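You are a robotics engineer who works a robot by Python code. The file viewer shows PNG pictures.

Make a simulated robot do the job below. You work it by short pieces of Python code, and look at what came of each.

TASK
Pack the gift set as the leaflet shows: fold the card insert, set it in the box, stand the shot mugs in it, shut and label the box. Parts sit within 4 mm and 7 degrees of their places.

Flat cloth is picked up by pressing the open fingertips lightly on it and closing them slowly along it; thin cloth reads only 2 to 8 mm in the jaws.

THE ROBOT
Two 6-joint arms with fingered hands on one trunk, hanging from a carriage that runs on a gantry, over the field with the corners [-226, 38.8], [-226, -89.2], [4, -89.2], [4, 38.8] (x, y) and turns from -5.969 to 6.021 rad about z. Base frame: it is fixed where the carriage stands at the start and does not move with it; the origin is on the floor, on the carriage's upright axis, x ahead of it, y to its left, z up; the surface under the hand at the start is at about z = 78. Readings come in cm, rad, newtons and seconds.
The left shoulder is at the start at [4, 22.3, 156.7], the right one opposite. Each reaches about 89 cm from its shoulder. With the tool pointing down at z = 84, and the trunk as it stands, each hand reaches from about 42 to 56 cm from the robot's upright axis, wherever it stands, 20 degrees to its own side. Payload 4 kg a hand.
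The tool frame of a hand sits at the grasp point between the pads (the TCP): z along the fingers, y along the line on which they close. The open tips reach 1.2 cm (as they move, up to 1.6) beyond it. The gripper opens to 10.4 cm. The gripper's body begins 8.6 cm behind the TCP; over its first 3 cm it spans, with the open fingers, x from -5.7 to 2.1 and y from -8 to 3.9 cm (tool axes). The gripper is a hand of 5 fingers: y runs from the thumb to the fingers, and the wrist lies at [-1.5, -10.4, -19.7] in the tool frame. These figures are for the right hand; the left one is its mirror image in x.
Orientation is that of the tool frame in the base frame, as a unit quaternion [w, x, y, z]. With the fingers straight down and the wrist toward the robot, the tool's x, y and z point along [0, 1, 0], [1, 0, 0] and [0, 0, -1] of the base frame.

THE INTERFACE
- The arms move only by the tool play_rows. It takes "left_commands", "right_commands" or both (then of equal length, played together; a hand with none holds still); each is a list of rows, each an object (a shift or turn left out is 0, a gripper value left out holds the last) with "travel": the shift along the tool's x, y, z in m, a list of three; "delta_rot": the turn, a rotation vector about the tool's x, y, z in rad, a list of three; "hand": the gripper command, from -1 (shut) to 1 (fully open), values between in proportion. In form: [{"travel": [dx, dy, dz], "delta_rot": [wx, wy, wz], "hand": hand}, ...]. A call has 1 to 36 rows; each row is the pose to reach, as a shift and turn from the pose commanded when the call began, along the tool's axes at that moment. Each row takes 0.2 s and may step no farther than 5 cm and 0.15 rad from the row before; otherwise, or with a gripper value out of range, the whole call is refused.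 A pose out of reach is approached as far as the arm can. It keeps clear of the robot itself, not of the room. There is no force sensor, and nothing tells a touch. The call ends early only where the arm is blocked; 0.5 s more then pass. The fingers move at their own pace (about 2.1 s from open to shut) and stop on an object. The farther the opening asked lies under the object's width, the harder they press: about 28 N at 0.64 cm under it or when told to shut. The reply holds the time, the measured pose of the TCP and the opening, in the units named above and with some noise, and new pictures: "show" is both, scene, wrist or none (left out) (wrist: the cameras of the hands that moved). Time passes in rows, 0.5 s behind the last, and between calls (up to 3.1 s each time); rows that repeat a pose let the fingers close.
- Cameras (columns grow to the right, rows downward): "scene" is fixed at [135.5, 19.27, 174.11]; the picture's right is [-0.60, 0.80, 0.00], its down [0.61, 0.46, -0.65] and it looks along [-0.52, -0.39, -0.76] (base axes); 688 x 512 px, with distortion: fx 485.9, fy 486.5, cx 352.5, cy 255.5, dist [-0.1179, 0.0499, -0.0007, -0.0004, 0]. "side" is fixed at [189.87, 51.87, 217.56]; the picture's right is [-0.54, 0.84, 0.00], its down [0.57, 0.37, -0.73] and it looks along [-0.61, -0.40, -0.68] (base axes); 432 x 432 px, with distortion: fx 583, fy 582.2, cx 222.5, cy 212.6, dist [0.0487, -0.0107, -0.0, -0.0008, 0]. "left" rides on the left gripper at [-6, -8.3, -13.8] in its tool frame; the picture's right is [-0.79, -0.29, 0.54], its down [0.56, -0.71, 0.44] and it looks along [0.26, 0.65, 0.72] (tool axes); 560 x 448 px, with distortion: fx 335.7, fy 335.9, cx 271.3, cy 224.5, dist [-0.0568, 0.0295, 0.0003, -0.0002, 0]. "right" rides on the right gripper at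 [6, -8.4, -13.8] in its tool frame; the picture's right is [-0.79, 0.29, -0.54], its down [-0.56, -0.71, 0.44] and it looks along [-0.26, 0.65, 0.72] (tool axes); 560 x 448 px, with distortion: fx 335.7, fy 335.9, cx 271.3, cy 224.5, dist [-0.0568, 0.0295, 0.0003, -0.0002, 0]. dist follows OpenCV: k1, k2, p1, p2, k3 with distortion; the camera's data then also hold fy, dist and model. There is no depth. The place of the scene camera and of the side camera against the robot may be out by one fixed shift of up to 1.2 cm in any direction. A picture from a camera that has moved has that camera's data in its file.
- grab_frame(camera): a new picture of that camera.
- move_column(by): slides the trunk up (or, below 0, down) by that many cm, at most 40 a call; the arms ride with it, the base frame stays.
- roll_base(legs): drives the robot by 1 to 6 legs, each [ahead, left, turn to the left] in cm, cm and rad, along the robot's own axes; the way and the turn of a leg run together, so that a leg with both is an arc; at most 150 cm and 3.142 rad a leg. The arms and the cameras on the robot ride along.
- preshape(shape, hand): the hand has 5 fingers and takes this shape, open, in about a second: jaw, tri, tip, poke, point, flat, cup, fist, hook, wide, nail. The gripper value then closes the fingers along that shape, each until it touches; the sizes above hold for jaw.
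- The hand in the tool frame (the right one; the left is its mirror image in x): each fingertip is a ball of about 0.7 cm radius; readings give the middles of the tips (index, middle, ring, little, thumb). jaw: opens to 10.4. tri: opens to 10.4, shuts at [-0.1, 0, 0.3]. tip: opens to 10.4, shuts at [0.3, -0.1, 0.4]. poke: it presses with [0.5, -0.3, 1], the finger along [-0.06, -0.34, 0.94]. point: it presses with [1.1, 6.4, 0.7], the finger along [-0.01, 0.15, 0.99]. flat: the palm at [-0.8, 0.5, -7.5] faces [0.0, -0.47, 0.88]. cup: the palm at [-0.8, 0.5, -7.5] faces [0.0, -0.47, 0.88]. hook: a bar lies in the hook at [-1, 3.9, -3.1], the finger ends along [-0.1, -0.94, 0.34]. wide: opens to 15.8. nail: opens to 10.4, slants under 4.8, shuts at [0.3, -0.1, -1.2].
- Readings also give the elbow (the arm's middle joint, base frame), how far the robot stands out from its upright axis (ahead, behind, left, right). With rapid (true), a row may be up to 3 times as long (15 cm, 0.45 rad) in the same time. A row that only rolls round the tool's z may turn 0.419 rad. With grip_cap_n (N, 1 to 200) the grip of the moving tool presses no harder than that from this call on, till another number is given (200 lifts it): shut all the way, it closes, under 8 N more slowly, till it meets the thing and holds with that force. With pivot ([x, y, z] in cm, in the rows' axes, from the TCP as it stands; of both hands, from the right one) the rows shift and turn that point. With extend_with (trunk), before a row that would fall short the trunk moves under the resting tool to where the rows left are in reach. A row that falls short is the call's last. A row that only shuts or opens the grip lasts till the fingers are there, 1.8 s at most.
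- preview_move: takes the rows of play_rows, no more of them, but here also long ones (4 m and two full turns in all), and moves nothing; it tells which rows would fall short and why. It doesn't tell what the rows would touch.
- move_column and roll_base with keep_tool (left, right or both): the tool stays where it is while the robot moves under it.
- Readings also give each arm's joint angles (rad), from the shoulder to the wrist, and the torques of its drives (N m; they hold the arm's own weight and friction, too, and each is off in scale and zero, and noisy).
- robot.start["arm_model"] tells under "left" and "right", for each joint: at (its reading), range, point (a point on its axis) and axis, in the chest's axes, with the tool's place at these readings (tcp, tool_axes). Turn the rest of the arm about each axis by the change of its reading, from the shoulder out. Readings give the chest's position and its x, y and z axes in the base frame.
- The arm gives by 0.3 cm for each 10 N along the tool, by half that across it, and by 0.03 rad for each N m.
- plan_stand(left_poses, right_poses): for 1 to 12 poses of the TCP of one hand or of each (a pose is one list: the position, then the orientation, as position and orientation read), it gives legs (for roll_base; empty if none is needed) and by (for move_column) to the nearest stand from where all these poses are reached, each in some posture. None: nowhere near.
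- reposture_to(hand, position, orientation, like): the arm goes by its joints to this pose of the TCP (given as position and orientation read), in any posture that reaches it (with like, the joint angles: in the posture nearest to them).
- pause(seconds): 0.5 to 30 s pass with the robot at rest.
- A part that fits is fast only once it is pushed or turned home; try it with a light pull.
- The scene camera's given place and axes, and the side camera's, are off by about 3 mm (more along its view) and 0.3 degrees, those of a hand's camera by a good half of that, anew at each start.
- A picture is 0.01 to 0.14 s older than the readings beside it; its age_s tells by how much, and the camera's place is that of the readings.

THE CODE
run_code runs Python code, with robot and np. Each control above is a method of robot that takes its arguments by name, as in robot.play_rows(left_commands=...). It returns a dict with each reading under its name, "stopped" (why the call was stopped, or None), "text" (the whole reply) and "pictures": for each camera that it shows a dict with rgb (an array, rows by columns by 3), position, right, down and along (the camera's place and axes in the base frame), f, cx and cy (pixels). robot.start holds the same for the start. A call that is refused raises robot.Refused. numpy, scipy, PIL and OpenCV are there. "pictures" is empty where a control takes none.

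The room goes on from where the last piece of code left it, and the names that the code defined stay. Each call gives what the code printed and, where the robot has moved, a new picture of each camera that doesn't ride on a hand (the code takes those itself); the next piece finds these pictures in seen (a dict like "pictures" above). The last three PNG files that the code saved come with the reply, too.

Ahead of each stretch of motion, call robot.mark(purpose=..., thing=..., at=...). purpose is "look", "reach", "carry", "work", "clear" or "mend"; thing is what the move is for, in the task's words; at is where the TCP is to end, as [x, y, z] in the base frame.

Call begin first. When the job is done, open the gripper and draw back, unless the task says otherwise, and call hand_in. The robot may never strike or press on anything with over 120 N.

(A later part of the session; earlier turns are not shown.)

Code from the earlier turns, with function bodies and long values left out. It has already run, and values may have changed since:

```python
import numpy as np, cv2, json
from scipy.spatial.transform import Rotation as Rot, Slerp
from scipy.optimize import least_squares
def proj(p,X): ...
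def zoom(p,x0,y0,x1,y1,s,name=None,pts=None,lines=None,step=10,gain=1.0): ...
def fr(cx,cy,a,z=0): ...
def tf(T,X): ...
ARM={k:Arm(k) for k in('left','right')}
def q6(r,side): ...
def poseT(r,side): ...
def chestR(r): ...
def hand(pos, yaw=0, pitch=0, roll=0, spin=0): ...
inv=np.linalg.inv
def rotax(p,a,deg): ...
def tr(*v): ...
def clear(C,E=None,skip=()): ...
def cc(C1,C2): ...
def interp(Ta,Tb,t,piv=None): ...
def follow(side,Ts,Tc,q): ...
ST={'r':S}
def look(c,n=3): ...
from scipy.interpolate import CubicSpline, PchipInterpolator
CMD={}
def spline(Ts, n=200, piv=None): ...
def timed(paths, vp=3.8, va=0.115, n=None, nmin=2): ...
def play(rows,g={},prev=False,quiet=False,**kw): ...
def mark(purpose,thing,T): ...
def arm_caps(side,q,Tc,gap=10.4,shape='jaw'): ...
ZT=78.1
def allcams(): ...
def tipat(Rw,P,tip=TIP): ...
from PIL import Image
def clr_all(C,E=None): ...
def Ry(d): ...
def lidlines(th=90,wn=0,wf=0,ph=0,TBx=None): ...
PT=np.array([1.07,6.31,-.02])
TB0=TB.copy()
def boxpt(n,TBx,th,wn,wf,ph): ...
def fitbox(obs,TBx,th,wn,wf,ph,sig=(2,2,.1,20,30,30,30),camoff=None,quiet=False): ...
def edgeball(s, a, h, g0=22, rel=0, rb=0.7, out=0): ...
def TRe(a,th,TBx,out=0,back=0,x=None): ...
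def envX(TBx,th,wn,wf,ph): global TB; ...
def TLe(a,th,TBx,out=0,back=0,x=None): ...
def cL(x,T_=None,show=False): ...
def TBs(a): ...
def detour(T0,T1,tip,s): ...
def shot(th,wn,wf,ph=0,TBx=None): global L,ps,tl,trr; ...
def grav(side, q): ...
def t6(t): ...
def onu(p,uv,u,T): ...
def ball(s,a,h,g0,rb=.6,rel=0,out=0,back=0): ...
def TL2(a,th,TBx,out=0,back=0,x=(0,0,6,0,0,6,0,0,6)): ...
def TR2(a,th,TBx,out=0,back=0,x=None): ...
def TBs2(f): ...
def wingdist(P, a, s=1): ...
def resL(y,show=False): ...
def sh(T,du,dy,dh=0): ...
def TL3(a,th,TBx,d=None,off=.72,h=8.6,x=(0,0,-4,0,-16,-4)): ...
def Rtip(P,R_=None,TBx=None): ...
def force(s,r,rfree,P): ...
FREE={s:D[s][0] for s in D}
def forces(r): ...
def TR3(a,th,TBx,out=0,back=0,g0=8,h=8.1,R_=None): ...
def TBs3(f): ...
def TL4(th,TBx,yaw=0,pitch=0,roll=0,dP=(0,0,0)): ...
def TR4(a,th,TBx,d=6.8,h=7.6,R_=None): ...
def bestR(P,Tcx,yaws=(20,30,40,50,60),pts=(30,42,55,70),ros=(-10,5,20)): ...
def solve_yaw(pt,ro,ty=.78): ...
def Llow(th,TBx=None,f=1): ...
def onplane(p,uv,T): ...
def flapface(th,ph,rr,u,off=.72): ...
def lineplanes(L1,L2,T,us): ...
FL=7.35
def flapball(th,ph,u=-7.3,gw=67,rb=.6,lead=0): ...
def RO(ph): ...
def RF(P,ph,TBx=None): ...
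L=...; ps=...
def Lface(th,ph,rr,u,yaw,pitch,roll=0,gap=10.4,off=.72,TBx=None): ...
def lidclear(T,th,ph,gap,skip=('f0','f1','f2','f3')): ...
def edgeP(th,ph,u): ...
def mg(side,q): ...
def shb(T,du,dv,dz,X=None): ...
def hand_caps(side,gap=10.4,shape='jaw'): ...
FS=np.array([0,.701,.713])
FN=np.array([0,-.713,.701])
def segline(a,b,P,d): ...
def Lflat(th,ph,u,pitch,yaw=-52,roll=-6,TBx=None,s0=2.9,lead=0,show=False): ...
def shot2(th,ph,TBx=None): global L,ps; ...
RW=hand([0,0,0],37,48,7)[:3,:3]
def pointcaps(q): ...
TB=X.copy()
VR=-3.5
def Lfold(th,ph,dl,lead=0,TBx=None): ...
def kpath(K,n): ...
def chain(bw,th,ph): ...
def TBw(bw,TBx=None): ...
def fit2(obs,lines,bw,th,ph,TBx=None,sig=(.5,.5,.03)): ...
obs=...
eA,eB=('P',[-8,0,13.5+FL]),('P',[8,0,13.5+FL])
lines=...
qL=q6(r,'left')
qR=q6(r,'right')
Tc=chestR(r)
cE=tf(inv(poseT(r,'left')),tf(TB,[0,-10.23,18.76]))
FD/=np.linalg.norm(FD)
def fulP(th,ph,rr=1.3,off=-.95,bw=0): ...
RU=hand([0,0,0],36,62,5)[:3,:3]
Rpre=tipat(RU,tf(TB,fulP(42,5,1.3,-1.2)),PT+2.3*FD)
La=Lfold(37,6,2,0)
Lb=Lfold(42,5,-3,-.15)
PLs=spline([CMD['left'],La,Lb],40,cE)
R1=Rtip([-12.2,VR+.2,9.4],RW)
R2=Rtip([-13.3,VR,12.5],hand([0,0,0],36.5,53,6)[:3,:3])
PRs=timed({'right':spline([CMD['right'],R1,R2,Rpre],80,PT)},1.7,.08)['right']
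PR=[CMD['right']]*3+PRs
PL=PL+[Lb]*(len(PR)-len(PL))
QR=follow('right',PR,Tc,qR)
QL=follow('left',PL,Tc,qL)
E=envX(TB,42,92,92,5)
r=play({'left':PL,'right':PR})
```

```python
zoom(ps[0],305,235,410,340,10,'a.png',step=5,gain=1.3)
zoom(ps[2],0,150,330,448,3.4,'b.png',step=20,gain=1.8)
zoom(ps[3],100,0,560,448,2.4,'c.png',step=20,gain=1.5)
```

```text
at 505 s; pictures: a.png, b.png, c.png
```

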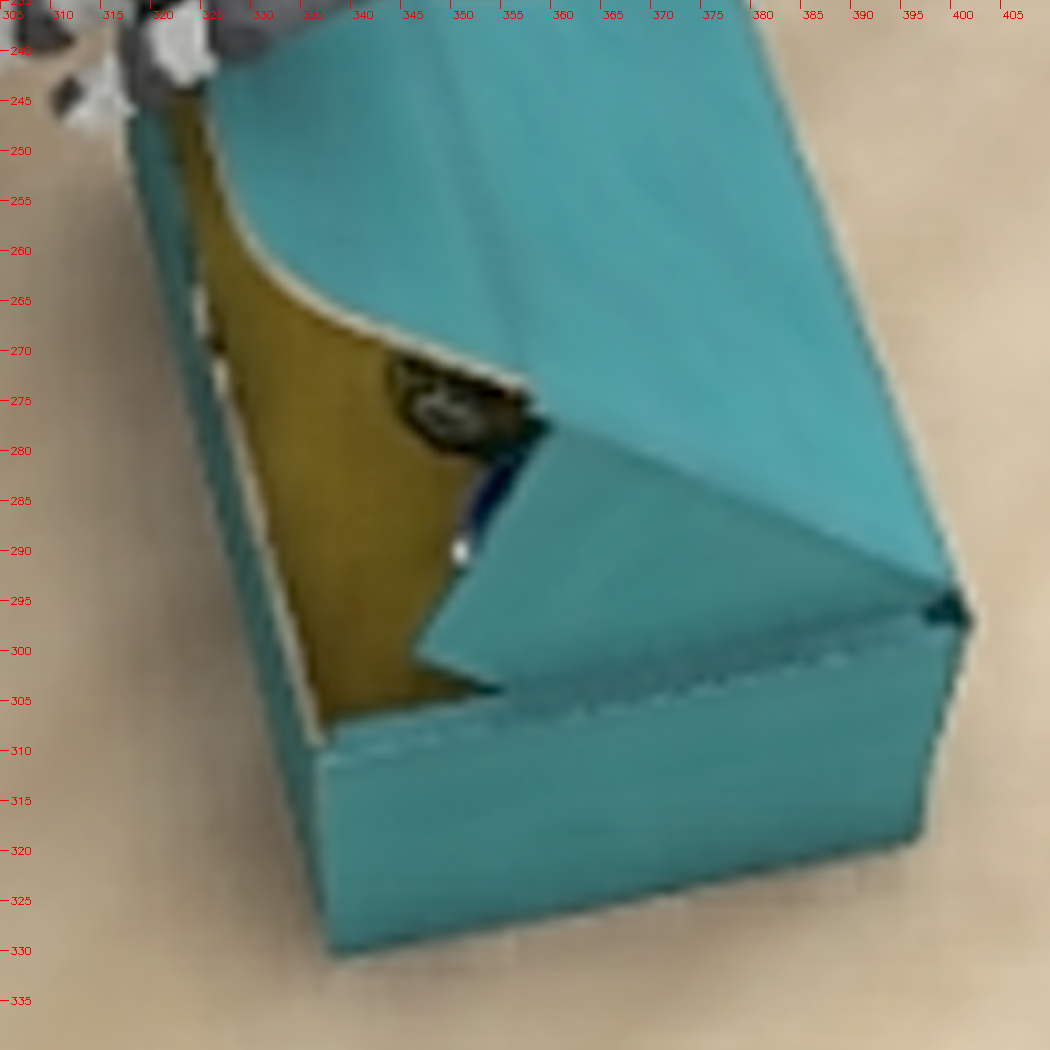

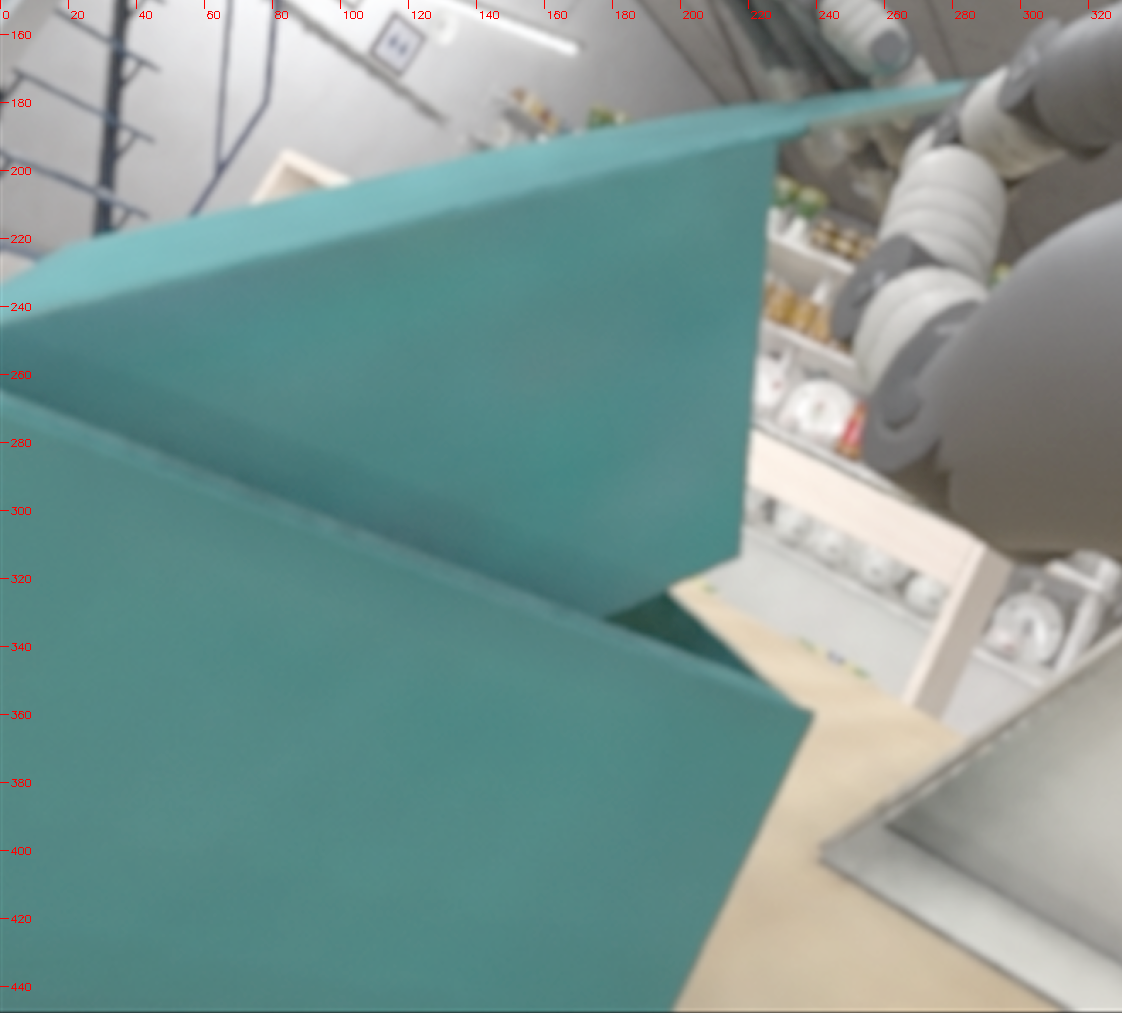

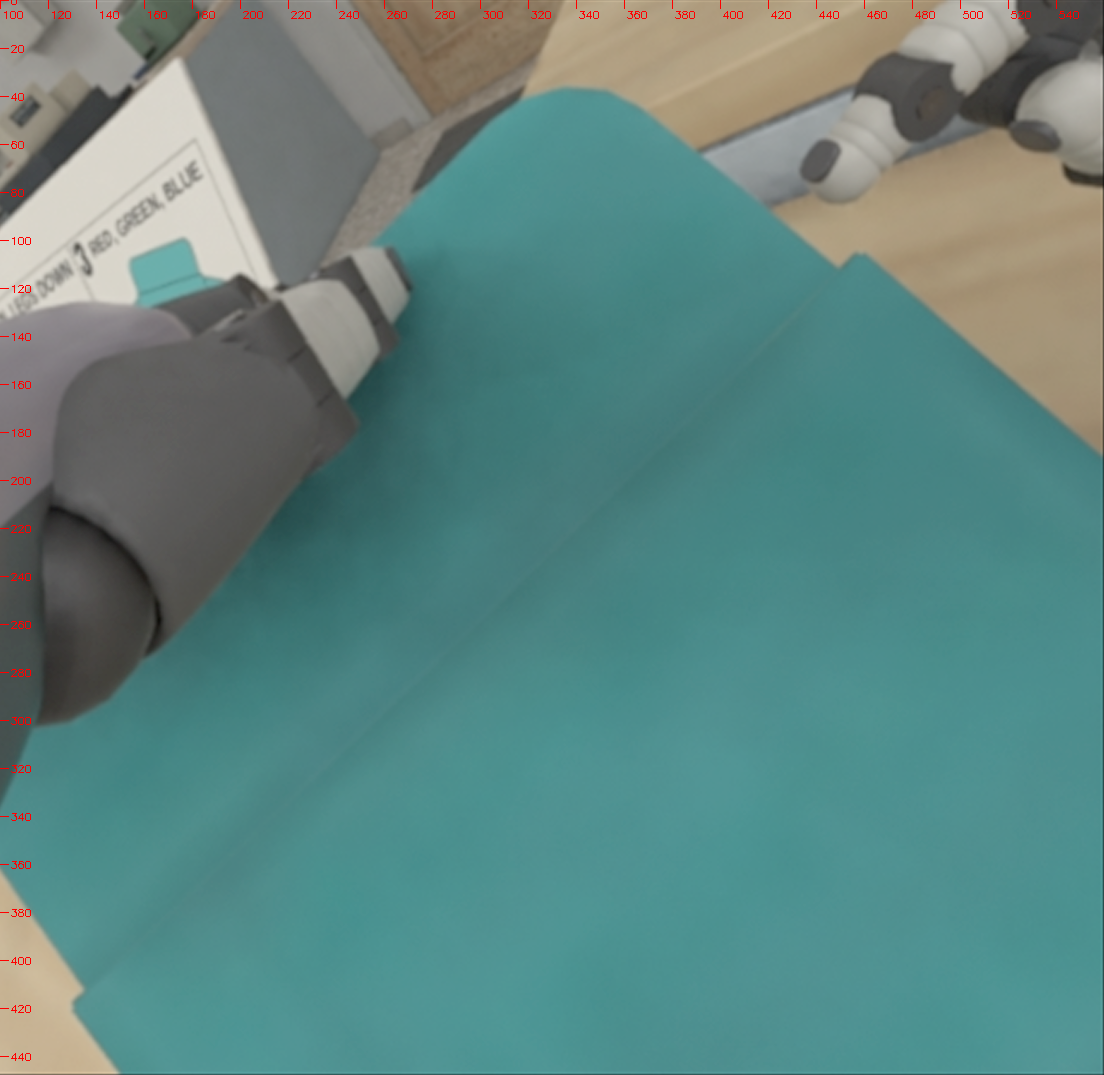

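```python
obs=[(ps[0],('B',[12.35,-6.95,0]),(338,330.7)),(ps[0],('B',[12.35,6.95,0]),(397,319.0)),(ps[0],('B',[12.35,-6.95,8.23]),(336.3,311.3)),(ps[0],('L',[12.35,0,0]),(402.4,296.9)),
(ps[0],('L',[11.28,0,13.5]),(358,276.2)),(ps[0],('F',[18.48,0,10.05]),(346.3,300.7)),
(ps[2],('B',[-12.35,-6.95,8.23]),(240,359)),(ps[2],('L',[-11.28,0,13.5]),(237.5,188.5)),(ps[2],('N',[-18.48,0,10.05]),(217.8,313)),
(ps[3],('L',[-11.28,0,13.5]),(458.3,104.5)),(ps[3],('L',[11.28,0,13.5]),(129.5,418))]
lines=[(ps[0],('P',[10.7,0,13.5]),('P',[10.7,0,19]),(338,266.5)),(ps[0],eA,eB,(326.3,250)),(ps[3],eA,eB,(283,70)),(ps[3],('P',[-10.7,0,13.5]),('P',[-10.7,0,19]),(393,64)),(ps[2],('P',[-10.7,0,13.5]),('P',[-10.7,0,19]),(275,179))]
X,an=fit2(obs,lines,5.7,44,2)
r=ST['r'];cE=tf(inv(poseT(r,'left')),tf(X,np.r_[0,chain(*an)[2]]));print('edge in tool',cE,cE@FS,cE@FN)
tipR=tf(poseT(r,'right'),np.array(r['right_fingertips'][0]));print(tf(inv(X),tipR),proj(ps[3],tipR),tf(inv(X),tf(CMD['right'],PT)))
print(tf(inv(X),onu(ps[3],(448.5,70.5),-13,X)) if True else '')
```

```text
res [-0.5  1.3 -1.3  0.7  1.1 -0.3 -1.   2.6  0.2 -0.2 -0.1 -1.2 -0.6 -0.1  2.6 -0.5 -1.2  0.3 -0.1 -1.5  0.3  0.1 -0.9  1.4  0.9  0.7 -1. ] 
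d [0.12 0.04 0.01] bw,th,ph [ 4.9 44.1  1.4] chain [[7.6, 8.24], [-2.08, 17.64], [-7.48, 22.63]]
edge in tool [ 0.42  6.27 -4.46] 1.2096403216047524 -7.597738165243644
[-13.19  -4.13  17.86] [452.98  66.76] [-12.97  -4.36  17.89]
[-42.21  81.94 -60.32]
at 505 s; pictures: none, as the robot has not moved
```

```python
TB=X.copy();BW=4.9;r=ST['r'];qL=q6(r,'left');qR=q6(r,'right');Tc=chestR(r)
LF0=CMD['left'].copy();E0=np.r_[0,chain(*an)[2]]
def Lfold(th,ph,dl,lead=0,ds=0):
    H,C,E_=chain(BW,th,ph);e=(E_-H)/np.linalg.norm(E_-H);P=np.r_[0,E_-lead*e]
    return TB@tr(*P)@rotax([0,0,0],[1,0,0],dl)@tr(*-E0)@inv(TB)@LF0@tr(*(-ds*FS))
ROFF=np.array([-.1,-.23,0])
def Rful(th,ph,rr=1.3,off=-.9,ins=1.4):return tipat(RU,tf(TB,fulP(th,ph,rr,off,BW)+ROFF),PT-ins*FD)
def envW(th,ph,bw=None):
    E=envX(TB,th,90,90,ph);E2=envX(TBw(BW if bw is None else bw),th,90,90,ph)
    for k in E:
        if k.startswith(('lid','flap','wing')):E[k]=E2[k]
    return E
K2=[(44.1,1.4,0,1.3,-1.05),(43,14,1,1.3,-.85),(43,30,4,1.4,-.85),(43,46,8,1.5,-.85),(43,60,12,1.6,-.85),(43,76,16,1.8,-.85)]
ql,qr=qL,qR
for th,ph,dl,rr,off in K2:
    T=Lfold(th,ph,dl);ql,e=ARM['left'].ik(inv(Tc)@T,ql);C=arm_caps('left',ql,Tc,10.4,'flat');E=envW(th,ph);o=clr_all(C,{k:E[k] for k in('lid','flap','front')})
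    B=Rful(th,ph,rr,off);qr,e2=ARM['right'].ik(inv(Tc)@B,qr);CR=pointcaps(qr)
    print(th,ph,round(e,2),ql.round(2),[x for x in o if x[1] in('palm','th')][:3],'| R',round(e2,2),qr.round(2),clear(CR,E),cc(C,CR))
```

```text
44.1 1.4 0.0 [ 0.96 -0.08  1.09  0.31 -1.3  -0.48] [(0.3, 'th', 'flap'), (4.3, 'palm', 'flap'), (5.3, 'th', 'lid')] | R 0.02 [ 0.8  -0.06  0.78  1.71 -0.94 -1.57] [(0.3, 'f0', 'flap'), (1.0, 'f0', 'lid'), (1.0, 'th', 'wingN0')] (6.2, 'th', 'f0')
43 14 0.0 [ 1.   -0.09  0.97  0.31 -1.24 -0.5 ] [(0.0, 'th', 'flap'), (4.1, 'palm', 'flap'), (4.5, 'th', 'lid')] | R 0.01 [ 0.82 -0.06  0.75  1.73 -0.95 -1.6 ] [(0.1, 'f0', 'flap'), (0.8, 'f0', 'lid'), (0.9, 'th', 'wingN0')] (5.8, 'th', 'f0')
43 30 0.0 [ 1.05 -0.09  0.84  0.3  -1.2  -0.51] [(-0.4, 'th', 'flap'), (3.1, 'th', 'lid'), (3.5, 'palm', 'flap')] | R 0.01 [ 0.83 -0.06  0.71  1.75 -0.95 -1.63] [(0.1, 'f0', 'flap'), (0.8, 'f0', 'lid'), (0.9, 'th', 'wingN0')] (5.4, 'th', 'f0')
43 46 0.0 [ 1.11 -0.09  0.69  0.29 -1.18 -0.51] [(-0.7, 'th', 'flap'), (1.7, 'th', 'lid'), (2.7, 'palm', 'flap')] | R 0.01 [ 0.83 -0.06  0.69  1.76 -0.96 -1.65] [(0.0, 'f0', 'flap'), (0.8, 'f0', 'lid'), (0.9, 'th', 'wingN0')] (5.1, 'th', 'f0')
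43 60 0.0 [ 1.16 -0.1   0.56  0.27 -1.17 -0.51] [(-0.7, 'th', 'flap'), (0.6, 'th', 'lid'), (1.8, 'palm', 'flap')] | R 0.0 [ 0.83 -0.06  0.68  1.77 -0.96 -1.67] [(-0.0, 'f0', 'flap'), (0.8, 'f0', 'lid'), (0.9, 'th', 'wingN0')] (4.9, 'th', 'f0')
43 76 0.0 [ 1.19 -0.1   0.47  0.26 -1.18 -0.5 ] [(-1.1, 'th', 'flap'), (-0.8, 'th', 'lid'), (0.4, 'palm', 'flap')] | R 0.0 [ 0.83 -0.06  0.68  1.77 -0.96 -1.68] [(-0.1, 'f0', 'flap'), (0.6, 'f0', 'wingN0'), (0.9, 'f0', 'lid')] (4.7, 'th', 'f0')
at 505 s; pictures: none, as the robot has not moved
```

```python
Rin=Rful(44.1,1.4,1.3,-1.05);Rmid=Rful(44.1,1.4,1.4,-1.3,-.4)
PR0=timed({'right':spline([CMD['right'],Rmid,Rin],40,PT)},1.0,.05)['right']
K2=np.array([(44.1,1.4,0,0,1.3,-1.05),(43,12,1,0,1.3,-.85),(43,28,4,.5,1.4,-.85),(43,42,7,1.1,1.5,-.85)],float)
ks=PchipInterpolator(K2[:,1],K2)(np.array([3,6.5,11,16,21,26,31,36,40,42]))
PL=[LF0]*len(PR0)+[Lfold(k[0],k[1],k[2],0,k[3]) for k in ks];PR=PR0+[Rful(k[0],k[1],k[4],k[5]) for k in ks]
mark('work','box flap',PL[-1])
r=play({'left':PL,'right':PR})
def shot3(th,ph,bw=None):
    global ps,L
    ps=allcams();ps[0]=look('scene',6);r=ST['r'];X=TB
    L=lidlines(th,90,90,ph,TBw(BW if bw is None else bw))+[tf(X,[[12.35,-6.95,0],[12.35,6.95,0],[12.35,6.95,8.23],[12.35,-6.95,8.23],[12.35,-6.95,0]]),tf(X,[[12.35,-6.95,8.23],[-12.35,-6.95,8.23],[-12.35,6.95,8.23]]),tf(X,[[-12.35,-6.95,8.23],[-12.35,-6.95,0],[-12.35,6.95,0],[-12.35,6.95,8.23]])]
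    tl=tf(poseT(r,'left'),np.array(r['left_fingertips']));trr=tf(poseT(r,'right'),np.array(r['right_fingertips'][0]))
    print('left tips',tf(inv(X),tl).round(1).tolist(),'right',tf(inv(X),trr).round(2));print(r['left_fingertips'],r['right_fingertips'][0])
    a=zoom(ps[0],290,185,410,345,5,None,step=10,gain=1.2);b=zoom(ps[0],290,185,410,345,5,None,pts=list(tl)+[trr],lines=L,step=10,gain=1.2)
    Image.fromarray(np.hstack([a,b])).save('a.png')
    zoom(ps[3],0,0,560,448,2,'b.png',pts=list(tl)+[trr],lines=L,step=40,gain=1.2)
    zoom(ps[2],20,40,400,420,2.8,'c.png',pts=list(tl)+[trr],lines=L,step=20,gain=1.5)
    force('left',r,FREE['left'],tl[1]);force('right',r,FREE['right'],trr)
shot3(43,44)
```

```text
t 509.3 stopped None base [3.5, -11.78, -0.369] chest [3.67, -12.12, 119.89]
left [80.19, -25.19, 91.98] [0.045, 0.947, 0.318, 0.014] gap 9.62 q [ 1.05 -0.09  0.84  0.3  -1.24 -0.49]
right [71.97, -36.22, 88.43] [0.201, 0.409, 0.753, 0.475] gap 9.57 q [ 0.81 -0.06  0.72  1.74 -0.95 -1.63]
left meas-cmd [ 0.08 -0.1   0.46] [-1.13 -0.64  0.15]
right meas-cmd [-0.26  0.15 -0.18] [-0.08 -0.03 -0.06]
left tips [[-2.5, -12.0, 17.2], [-0.2, -13.5, 16.8], [2.4, -13.3, 17.2], [5.2, -11.4, 18.1], [-4.1, -7.2, 19.1]] right [-9.54 -3.95 15.73]
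[[-1.6, 9.71, -2.42], [1.01, 10.62, -1.94], [3.52, 9.85, -2.43], [5.83, 7.48, -3.54], [-4.2, 5.61, -4.66]] [1.12, 6.08, 0.1]
left dt [-6.18  0.01 -2.97 -0.51 -1.16 -0.18] F on thing (box axes) [ 0.3  0.  -6.4]
right dt [ 5.06 -0.94  2.84  1.43 -0.23  0.15] F on thing (box axes) [-0.2  0.   6.4]
at 510 s; pictures: scene, side, a.png, b.png, c.png
```

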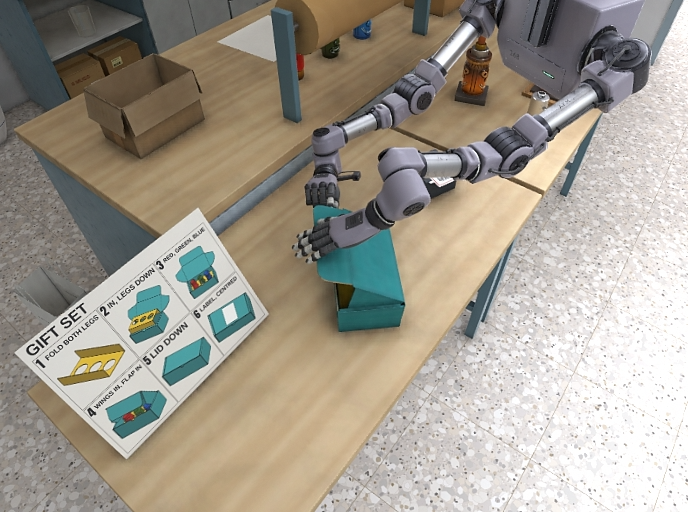

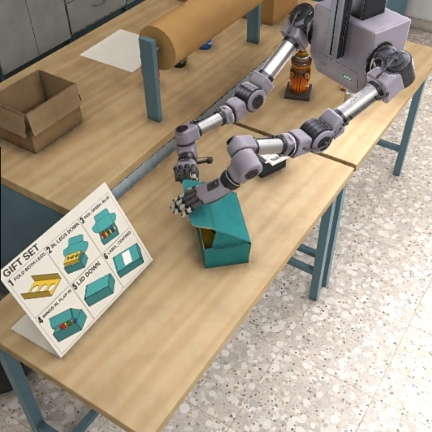

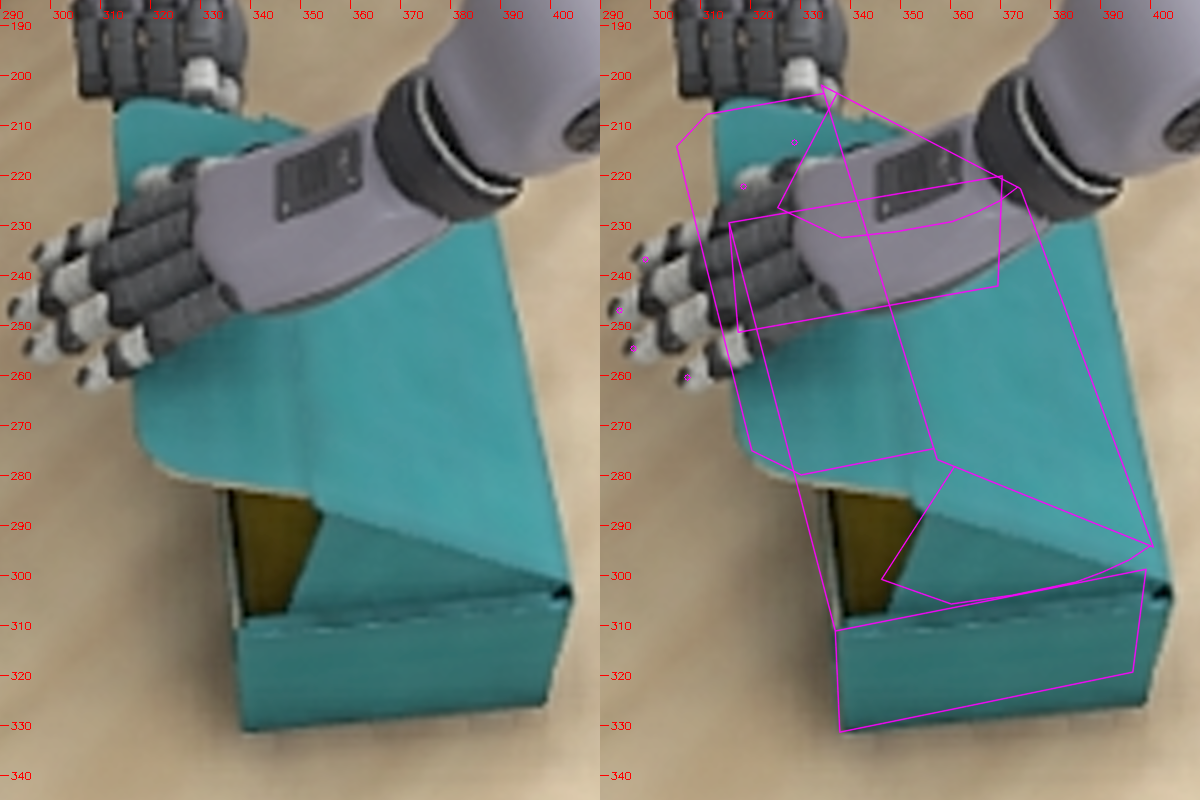

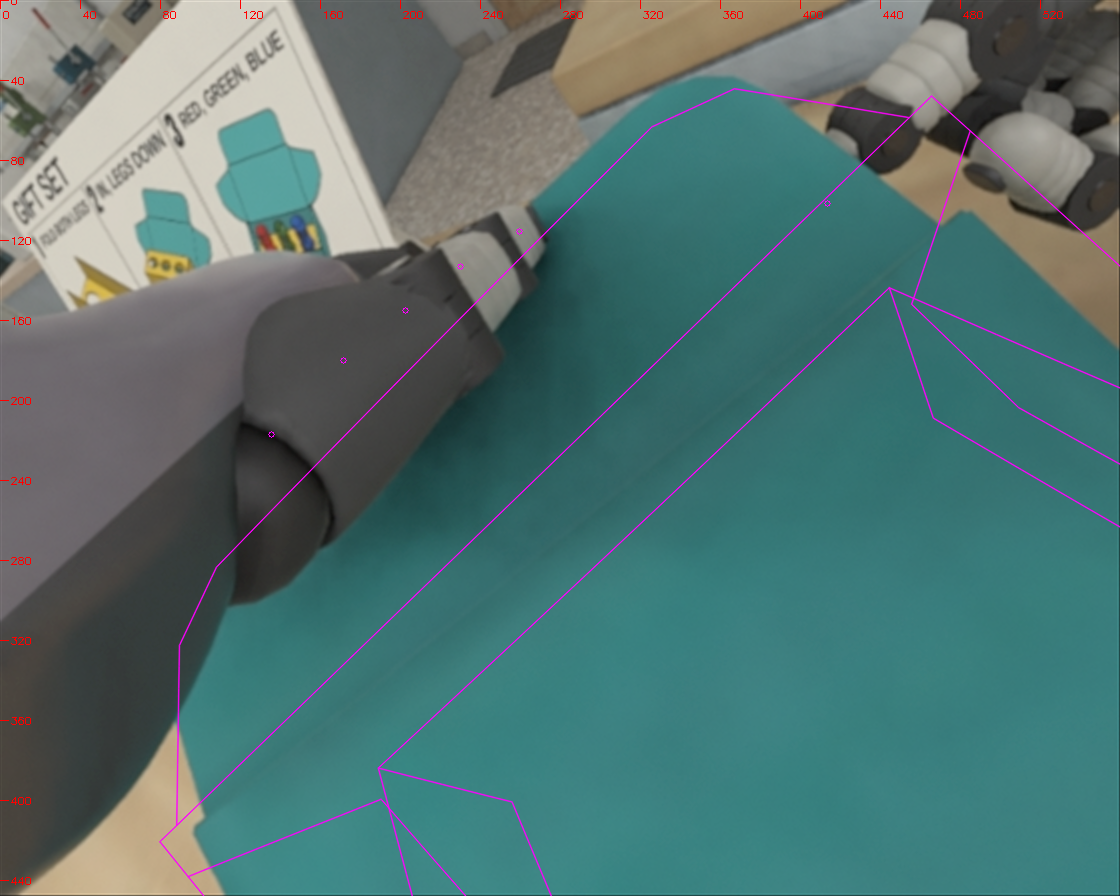

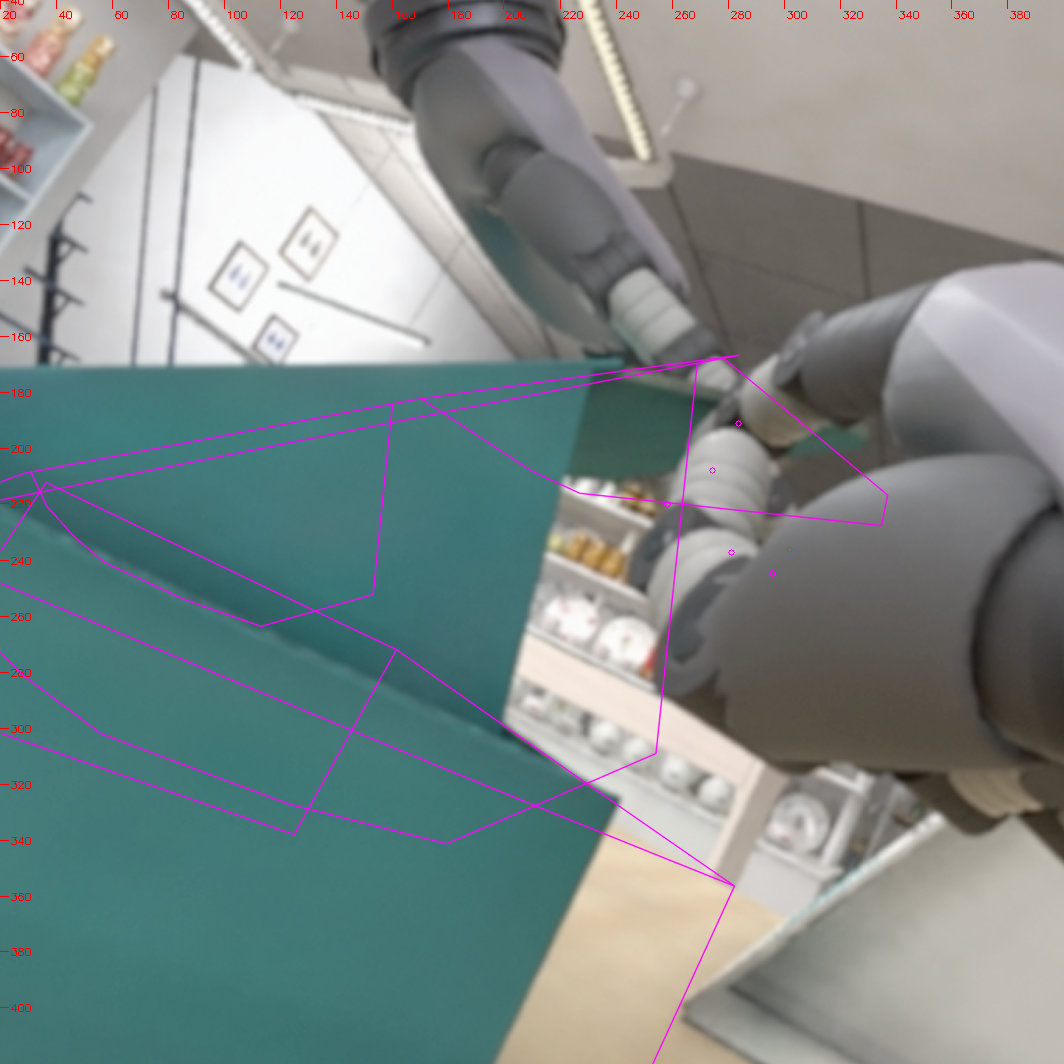

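```python
zoom(ps[0],305,195,410,340,7.5,'a.png',step=5,gain=1.3)
zoom(ps[2],0,140,340,448,3.3,'b.png',step=20,gain=1.8)
zoom(ps[1],165,165,265,280,9,'c.png',step=5,gain=1.3)
```

```text
at 510 s; pictures: a.png, b.png, c.png
```

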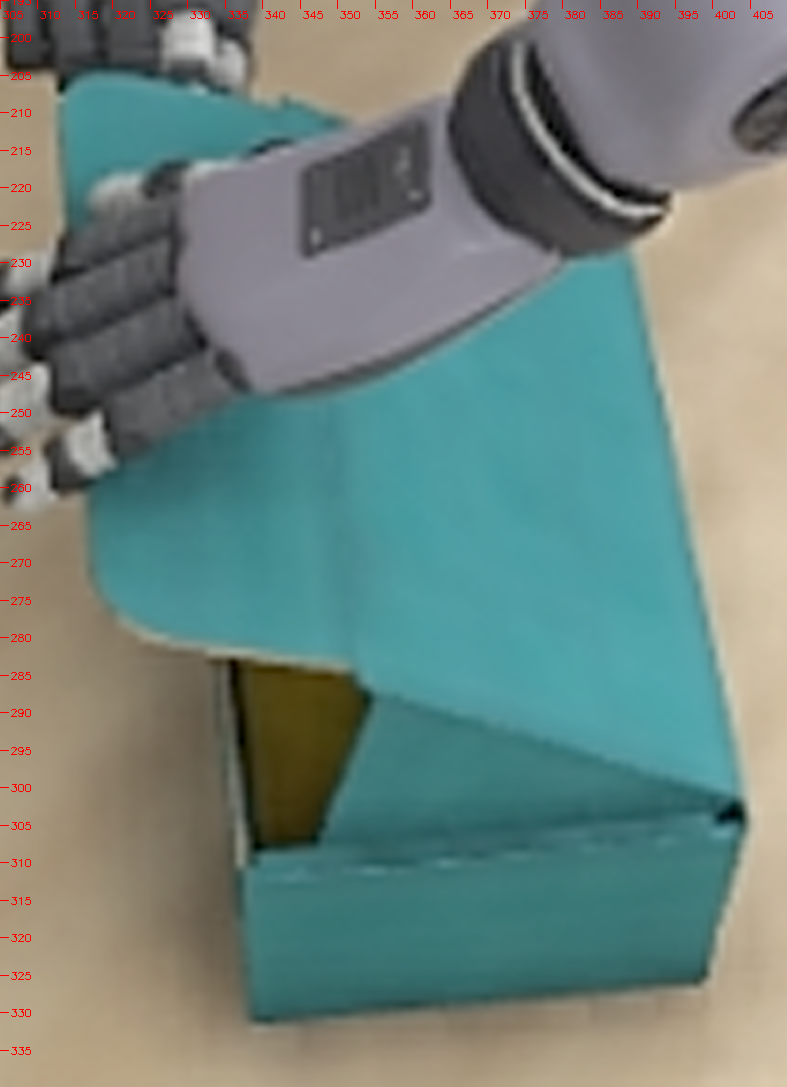

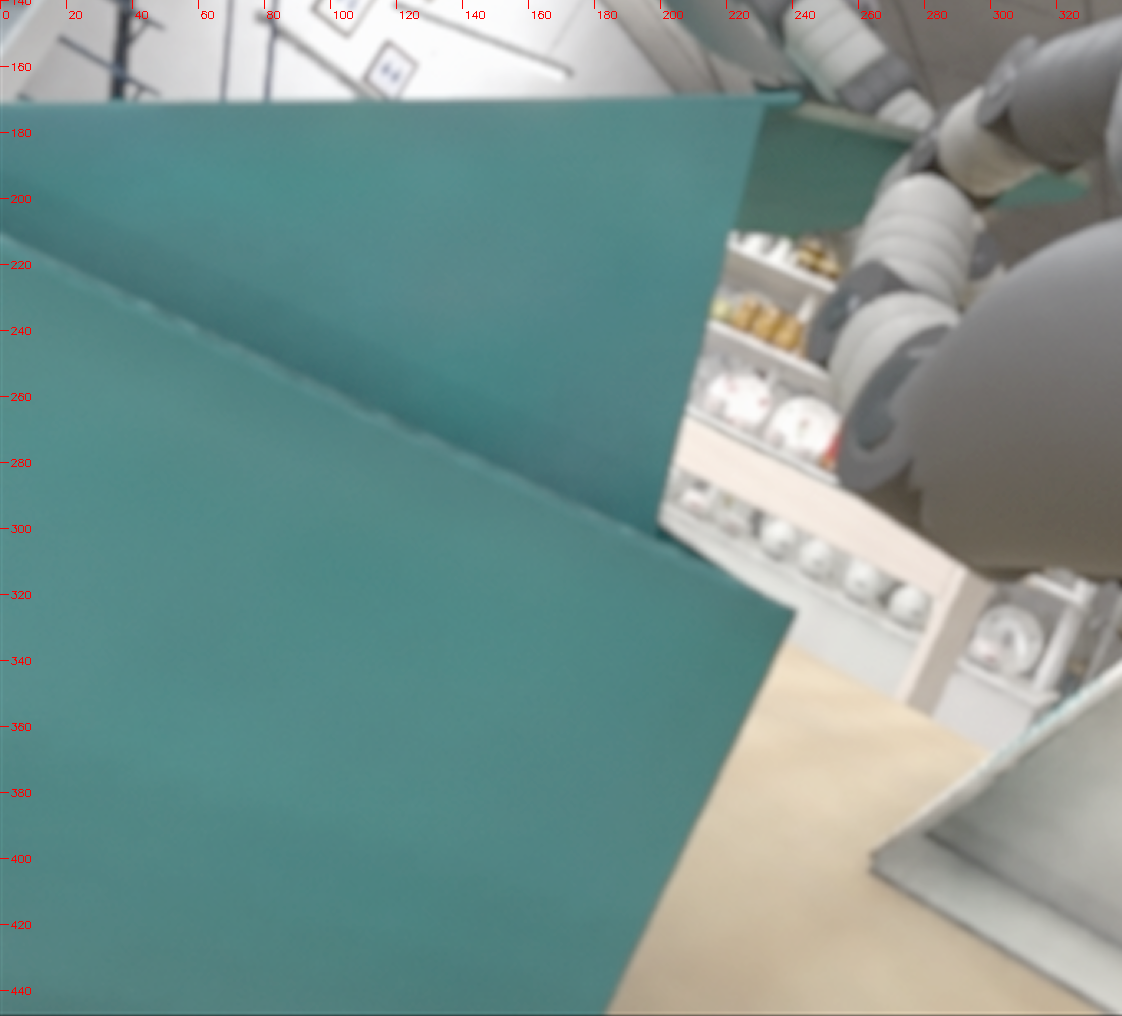

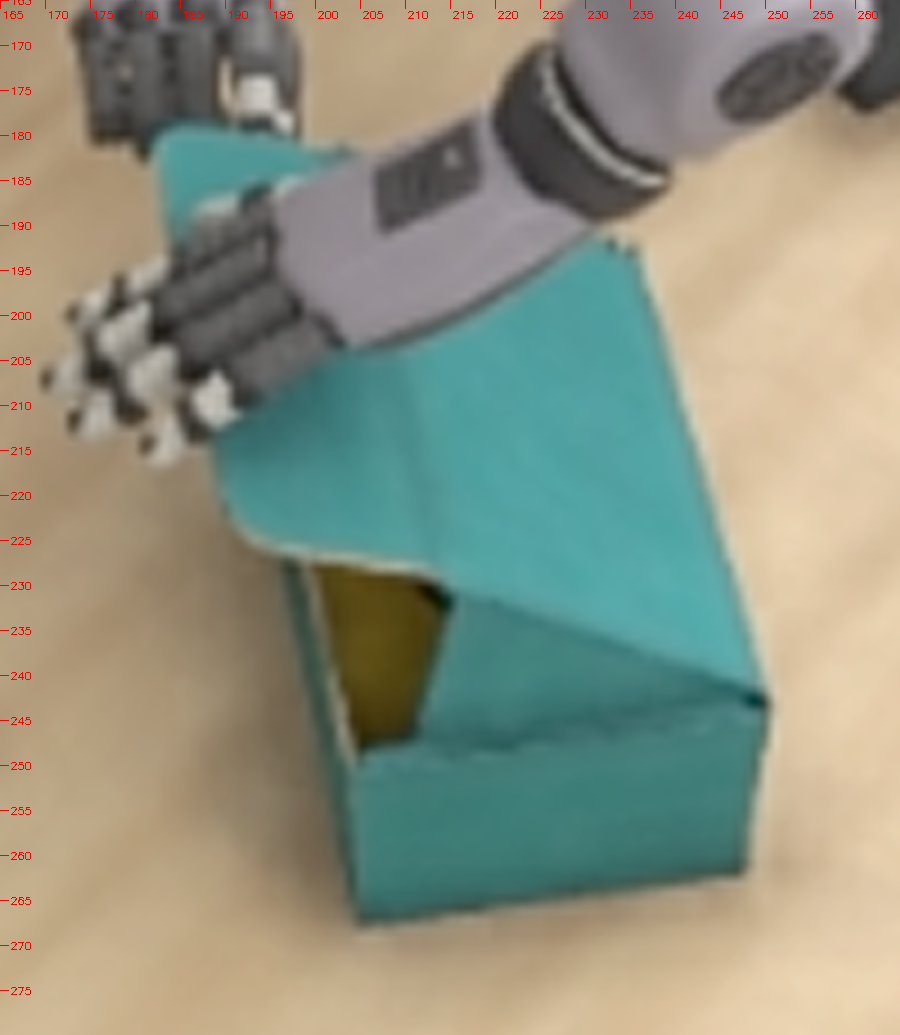

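```python
def fit3(obs,lines,bw,th,ph,TBx=None,sig=(3,3,.3,.05,.05,.5)):
    TBx=TB if TBx is None else TBx;cams=[]
    for p in [o[0] for o in obs+lines]:
        if not any(p is c for c in cams):cams.append(p)
    def TT(x):
        T=np.eye(4);T[:3,:3]=Rot.from_rotvec([x[3],x[4],0]).as_matrix();T[2,3]=x[5];return TBx@fr(x[0],x[1],x[2],0)@T
    def pt(n,T,x,i):return boxpt(n,T if n[0]=='B' else TBw(x[6],T),x[7],90,90,x[8])+x[9+3*i:12+3*i]
    def res(x):
        T=TT(x);o=[]
        for p,n,uv in obs:
            i=[j for j,c in enumerate(cams) if c is p][0];P=pt(n,T,x,i);d=np.linalg.norm(P-np.array(p['position']));o.append((proj(p,P)-uv)/max(.5,.08*p['f']/d))
        for p,n1,n2,uv in lines:
            i=[j for j,c in enumerate(cams) if c is p][0];A,B=pt(n1,T,x,i),pt(n2,T,x,i);U=proj(p,np.linspace(A,B,21));k=min(19,np.linalg.norm((U[1:]+U[:-1])/2-uv,axis=1).argmin());t=U[k+1]-U[k];t/=np.linalg.norm(t);w=np.array(uv)-U[k]
            o.append([(t[0]*w[1]-t[1]*w[0])/max(.5,.08*p['f']/np.linalg.norm((A+B)/2-np.array(p['position'])))])
        return np.concatenate(o+[x[:6]/np.array(sig),(x[6:9]-[bw,th,ph])/30,x[9:]/.12])
    f=least_squares(res,np.r_[np.zeros(6),bw,th,ph,np.zeros(3*len(cams))],loss='soft_l1');x=f.x;T=TT(x)
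    print('res',f.fun[:2*len(obs)+len(lines)].round(1),'\nd',x[:2].round(2),np.degrees(x[2:5]).round(1),'bw,th,ph',x[6:9].round(1),'chain',[c.round(2).tolist() for c in chain(*x[6:9])],'\ncorner z NF NB FF FB',(tf(T,[[-12.35,-6.95,0],[-12.35,6.95,0],[12.35,-6.95,0],[12.35,6.95,0]])[:,2]-ZT).round(2),'from start',(T[:2,3]-TB0[:2,3]).round(2),round(np.degrees(np.arctan2(T[1,0],T[0,0])),1));return T,x[6:9]
obs=[(ps[0],('B',[12.35,-6.95,0]),(338.5,331.5)),(ps[0],('B',[12.35,6.95,0]),(399.3,326.0)),(ps[0],('B',[12.35,-6.95,8.23]),(337.5,312.3)),(ps[0],('L',[12.35,0,0]),(405,304.5)),
(ps[0],('L',[11.28,0,13.5]),(352.7,286.2)),(ps[0],('L',[-11.28,0,13.5]),(342.3,207.8)),
(ps[1],('B',[12.35,-6.95,0]),(204.6,268)),(ps[1],('B',[12.35,6.95,0]),(247.8,262)),(ps[1],('L',[12.35,0,0]),(250.8,243.3)),(ps[1],('L',[-12.35,0,0]),(235.5,192.3)),
(ps[2],('B',[-12.35,-6.95,8.23]),(242,324.3)),(ps[2],('L',[-11.28,0,13.5]),(242.7,169)),
(ps[3],('L',[-11.28,0,13.5]),(483,104.5)),(ps[3],('L',[11.28,0,13.5]),(96.5,414.5))]
lines=[(ps[0],('P',[10.7,0,13.5]),('P',[10.7,0,19]),(328,281.3)),(ps[0],eA,eB,(316.6,262)),(ps[0],eA,eB,(313.3,218)),(ps[3],eA,eB,(300,68)),(ps[3],('P',[-10.7,0,13.5]),('P',[-10.7,0,19]),(400,58)),(ps[2],('P',[-10.7,0,13.5]),('P',[-10.7,0,19]),(273,180)),
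(ps[2],('B',[-12.35,-6.95,8.23]),('B',[-12.35,6.95,8.23]),(45,232.5)),(ps[2],('B',[-12.35,-6.95,8.23]),('B',[-12.35,-6.95,0]),(183.5,446)),(ps[2],('L',[-11.28,0,13.5]),('L',[-11.28,0,0]),(10,171.5))]
X,an=fit3(obs,lines,5,33,12,TB@fr(0,1.5,-.13,0))
r=ST['r']
for s in('left','right'):print(s,tf(inv(X),tf(poseT(r,s),np.array(r[s+'_fingertips']))).round(1).tolist())
```

```text
res [-0.4  0.5 -1.1 -0.3 -0.2 -0.4  0.6  2.3  0.2  0.2 -0.5  0.  -0.1  0.3 -0.   0.1  0.8  1.7 -0.5 -2.4 -0.4 -0.1  1.   1.2  0.1 -1.4 -0.  -0.1 -1.6
  0.6 -0.1  0.7  0.5  0.5  0.2 -0.6 -0.3] 
d [1.18 0.13] [0.4 0.1 1. ] bw,th,ph [ 5.9 33.3 11.7] chain [[7.76, 8.23], [-3.53, 15.63], [-10.36, 18.34]] 
corner z NF NB FF FB [0.65 0.68 0.2  0.23] from start [-3.16  1.02] 43.3
left [[-2.3, -13.8, 16.8], [0.2, -15.0, 16.4], [2.7, -14.5, 16.9], [5.3, -12.3, 17.8], [-4.5, -9.2, 18.6]]
right [[-10.3, -6.7, 15.1], [-18.7, -7.4, 11.5], [-19.5, -9.0, 11.4], [-20.2, -10.5, 11.4], [-14.0, -5.4, 13.8]]
at 510 s; pictures: none, as the robot has not moved
```

```python
TBn=fr(X[0,3],X[1,3],np.arctan2(X[1,0],X[0,0]),ZT);print(TBn.round(2));TB=shb(TBn,-.25,0,0,TBn);BW=5.9
r=ST['r'];qL=q6(r,'left');qR=q6(r,'right');Tc=chestR(r)
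Rn=Rful(32.5,5.5,1.25,-1.25,1.4);Rd=shb(CMD['right'],0,0,-1.2)
print(tf(inv(TB),tf(CMD['right'],PT)),tf(inv(TB),tf(Rn,PT)))
PRs=spline([CMD['right'],Rd,Rn],41,PT);PR=[PRs[i] for i in(4,9,14,19,25,31,37,40,40)]
Ln=shb(CMD['left'],-2.3,0,.5)
PL=[interp(CMD['left'],Ln,t) for t in(0,0,0,.08,.3,.55,.8,.95,1)]
QR=follow('right',PR,Tc,qR);QL=follow('left',PL,Tc,qL);print(QR[-1],QL[-1],clear(pointcaps(QR[-1]),envW(32.5,5.5)),cc(pointcaps(QR[-1]),arm_caps('left',QL[-1],Tc,10.4,'flat')))
print(clr_all(pointcaps(QR[-1]),envW(32.5,5.5))[:10])
```

```text
[[  0.73  -0.69   0.    76.64]
 [  0.69   0.73   0.   -22.23]
 [  0.     0.     1.    78.1 ]
 [  0.     0.     0.     1.  ]]
[-9.66 -7.06 16.16] [-9.49 -5.69 14.47]
[ 0.79 -0.07  0.71  1.76 -0.95 -1.68] [ 1.02 -0.13  0.91  0.24 -1.29 -0.46] [(0.5, 'f0', 'flap'), (1.0, 'f0', 'lid'), (1.2, 'th', 'wingN0')] (5.1, 'f0', 'th')
[(0.5, 'f0', 'flap'), (1.0, 'f0', 'lid'), (1.2, 'th', 'wingN0'), (1.6, 'th', 'wingN1'), (2.1, 'f0', 'wingN0'), (2.2, 'th', 'wingN2'), (2.3, 'fc', 'front'), (2.3, 'fc', 'wallN'), (2.3, 'th', 'lid'), (2.8, 'th', 'flap')]
at 510 s; pictures: none, as the robot has not moved
```

```python
mark('mend','box flap',Rn)
r=play({'left':PL,'right':PR})
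shot3(32.5,5.5)
```

```text
t 512.1 stopped None base [3.5, -11.78, -0.369] chest [3.71, -12.12, 119.9]
left [78.44, -26.65, 92.09] [0.037, 0.947, 0.32, 0.013] gap 0.02 q [ 1.01 -0.13  0.93  0.24 -1.28 -0.45]
right [71.29, -35.24, 86.86] [0.2, 0.409, 0.753, 0.475] gap 0.0 q [ 0.78 -0.07  0.74  1.75 -0.95 -1.66]
left meas-cmd [0.01 0.02 0.07] [-0.3  -0.23  0.38]
right meas-cmd [-0.12  0.01 -0.06] [-0.03  0.06 -0.  ]
left tips [[-4.0, -13.7, 17.4], [-1.6, -14.9, 16.8], [1.0, -14.4, 17.2], [3.7, -12.1, 18.1], [-6.1, -9.2, 19.1]] right [-9.57 -5.52 14.37]
[[-1.54, 9.72, -2.66], [1.01, 10.62, -1.94], [3.52, 9.85, -2.43], [5.99, 7.42, -3.55], [-4.07, 5.55, -4.74]] [1.14, 6.26, -0.01]
left dt [-2.    0.07 -1.52  0.03 -0.63 -0.04] F on thing (box axes) [-0.6  0.3 -2.6]
right dt [-0.15  0.91 -0.05 -0.13  0.06 -0.04] F on thing (box axes) [-1.2 -0.2 -0.4]
at 512 s; pictures: scene, side, a.png, b.png, c.png
```

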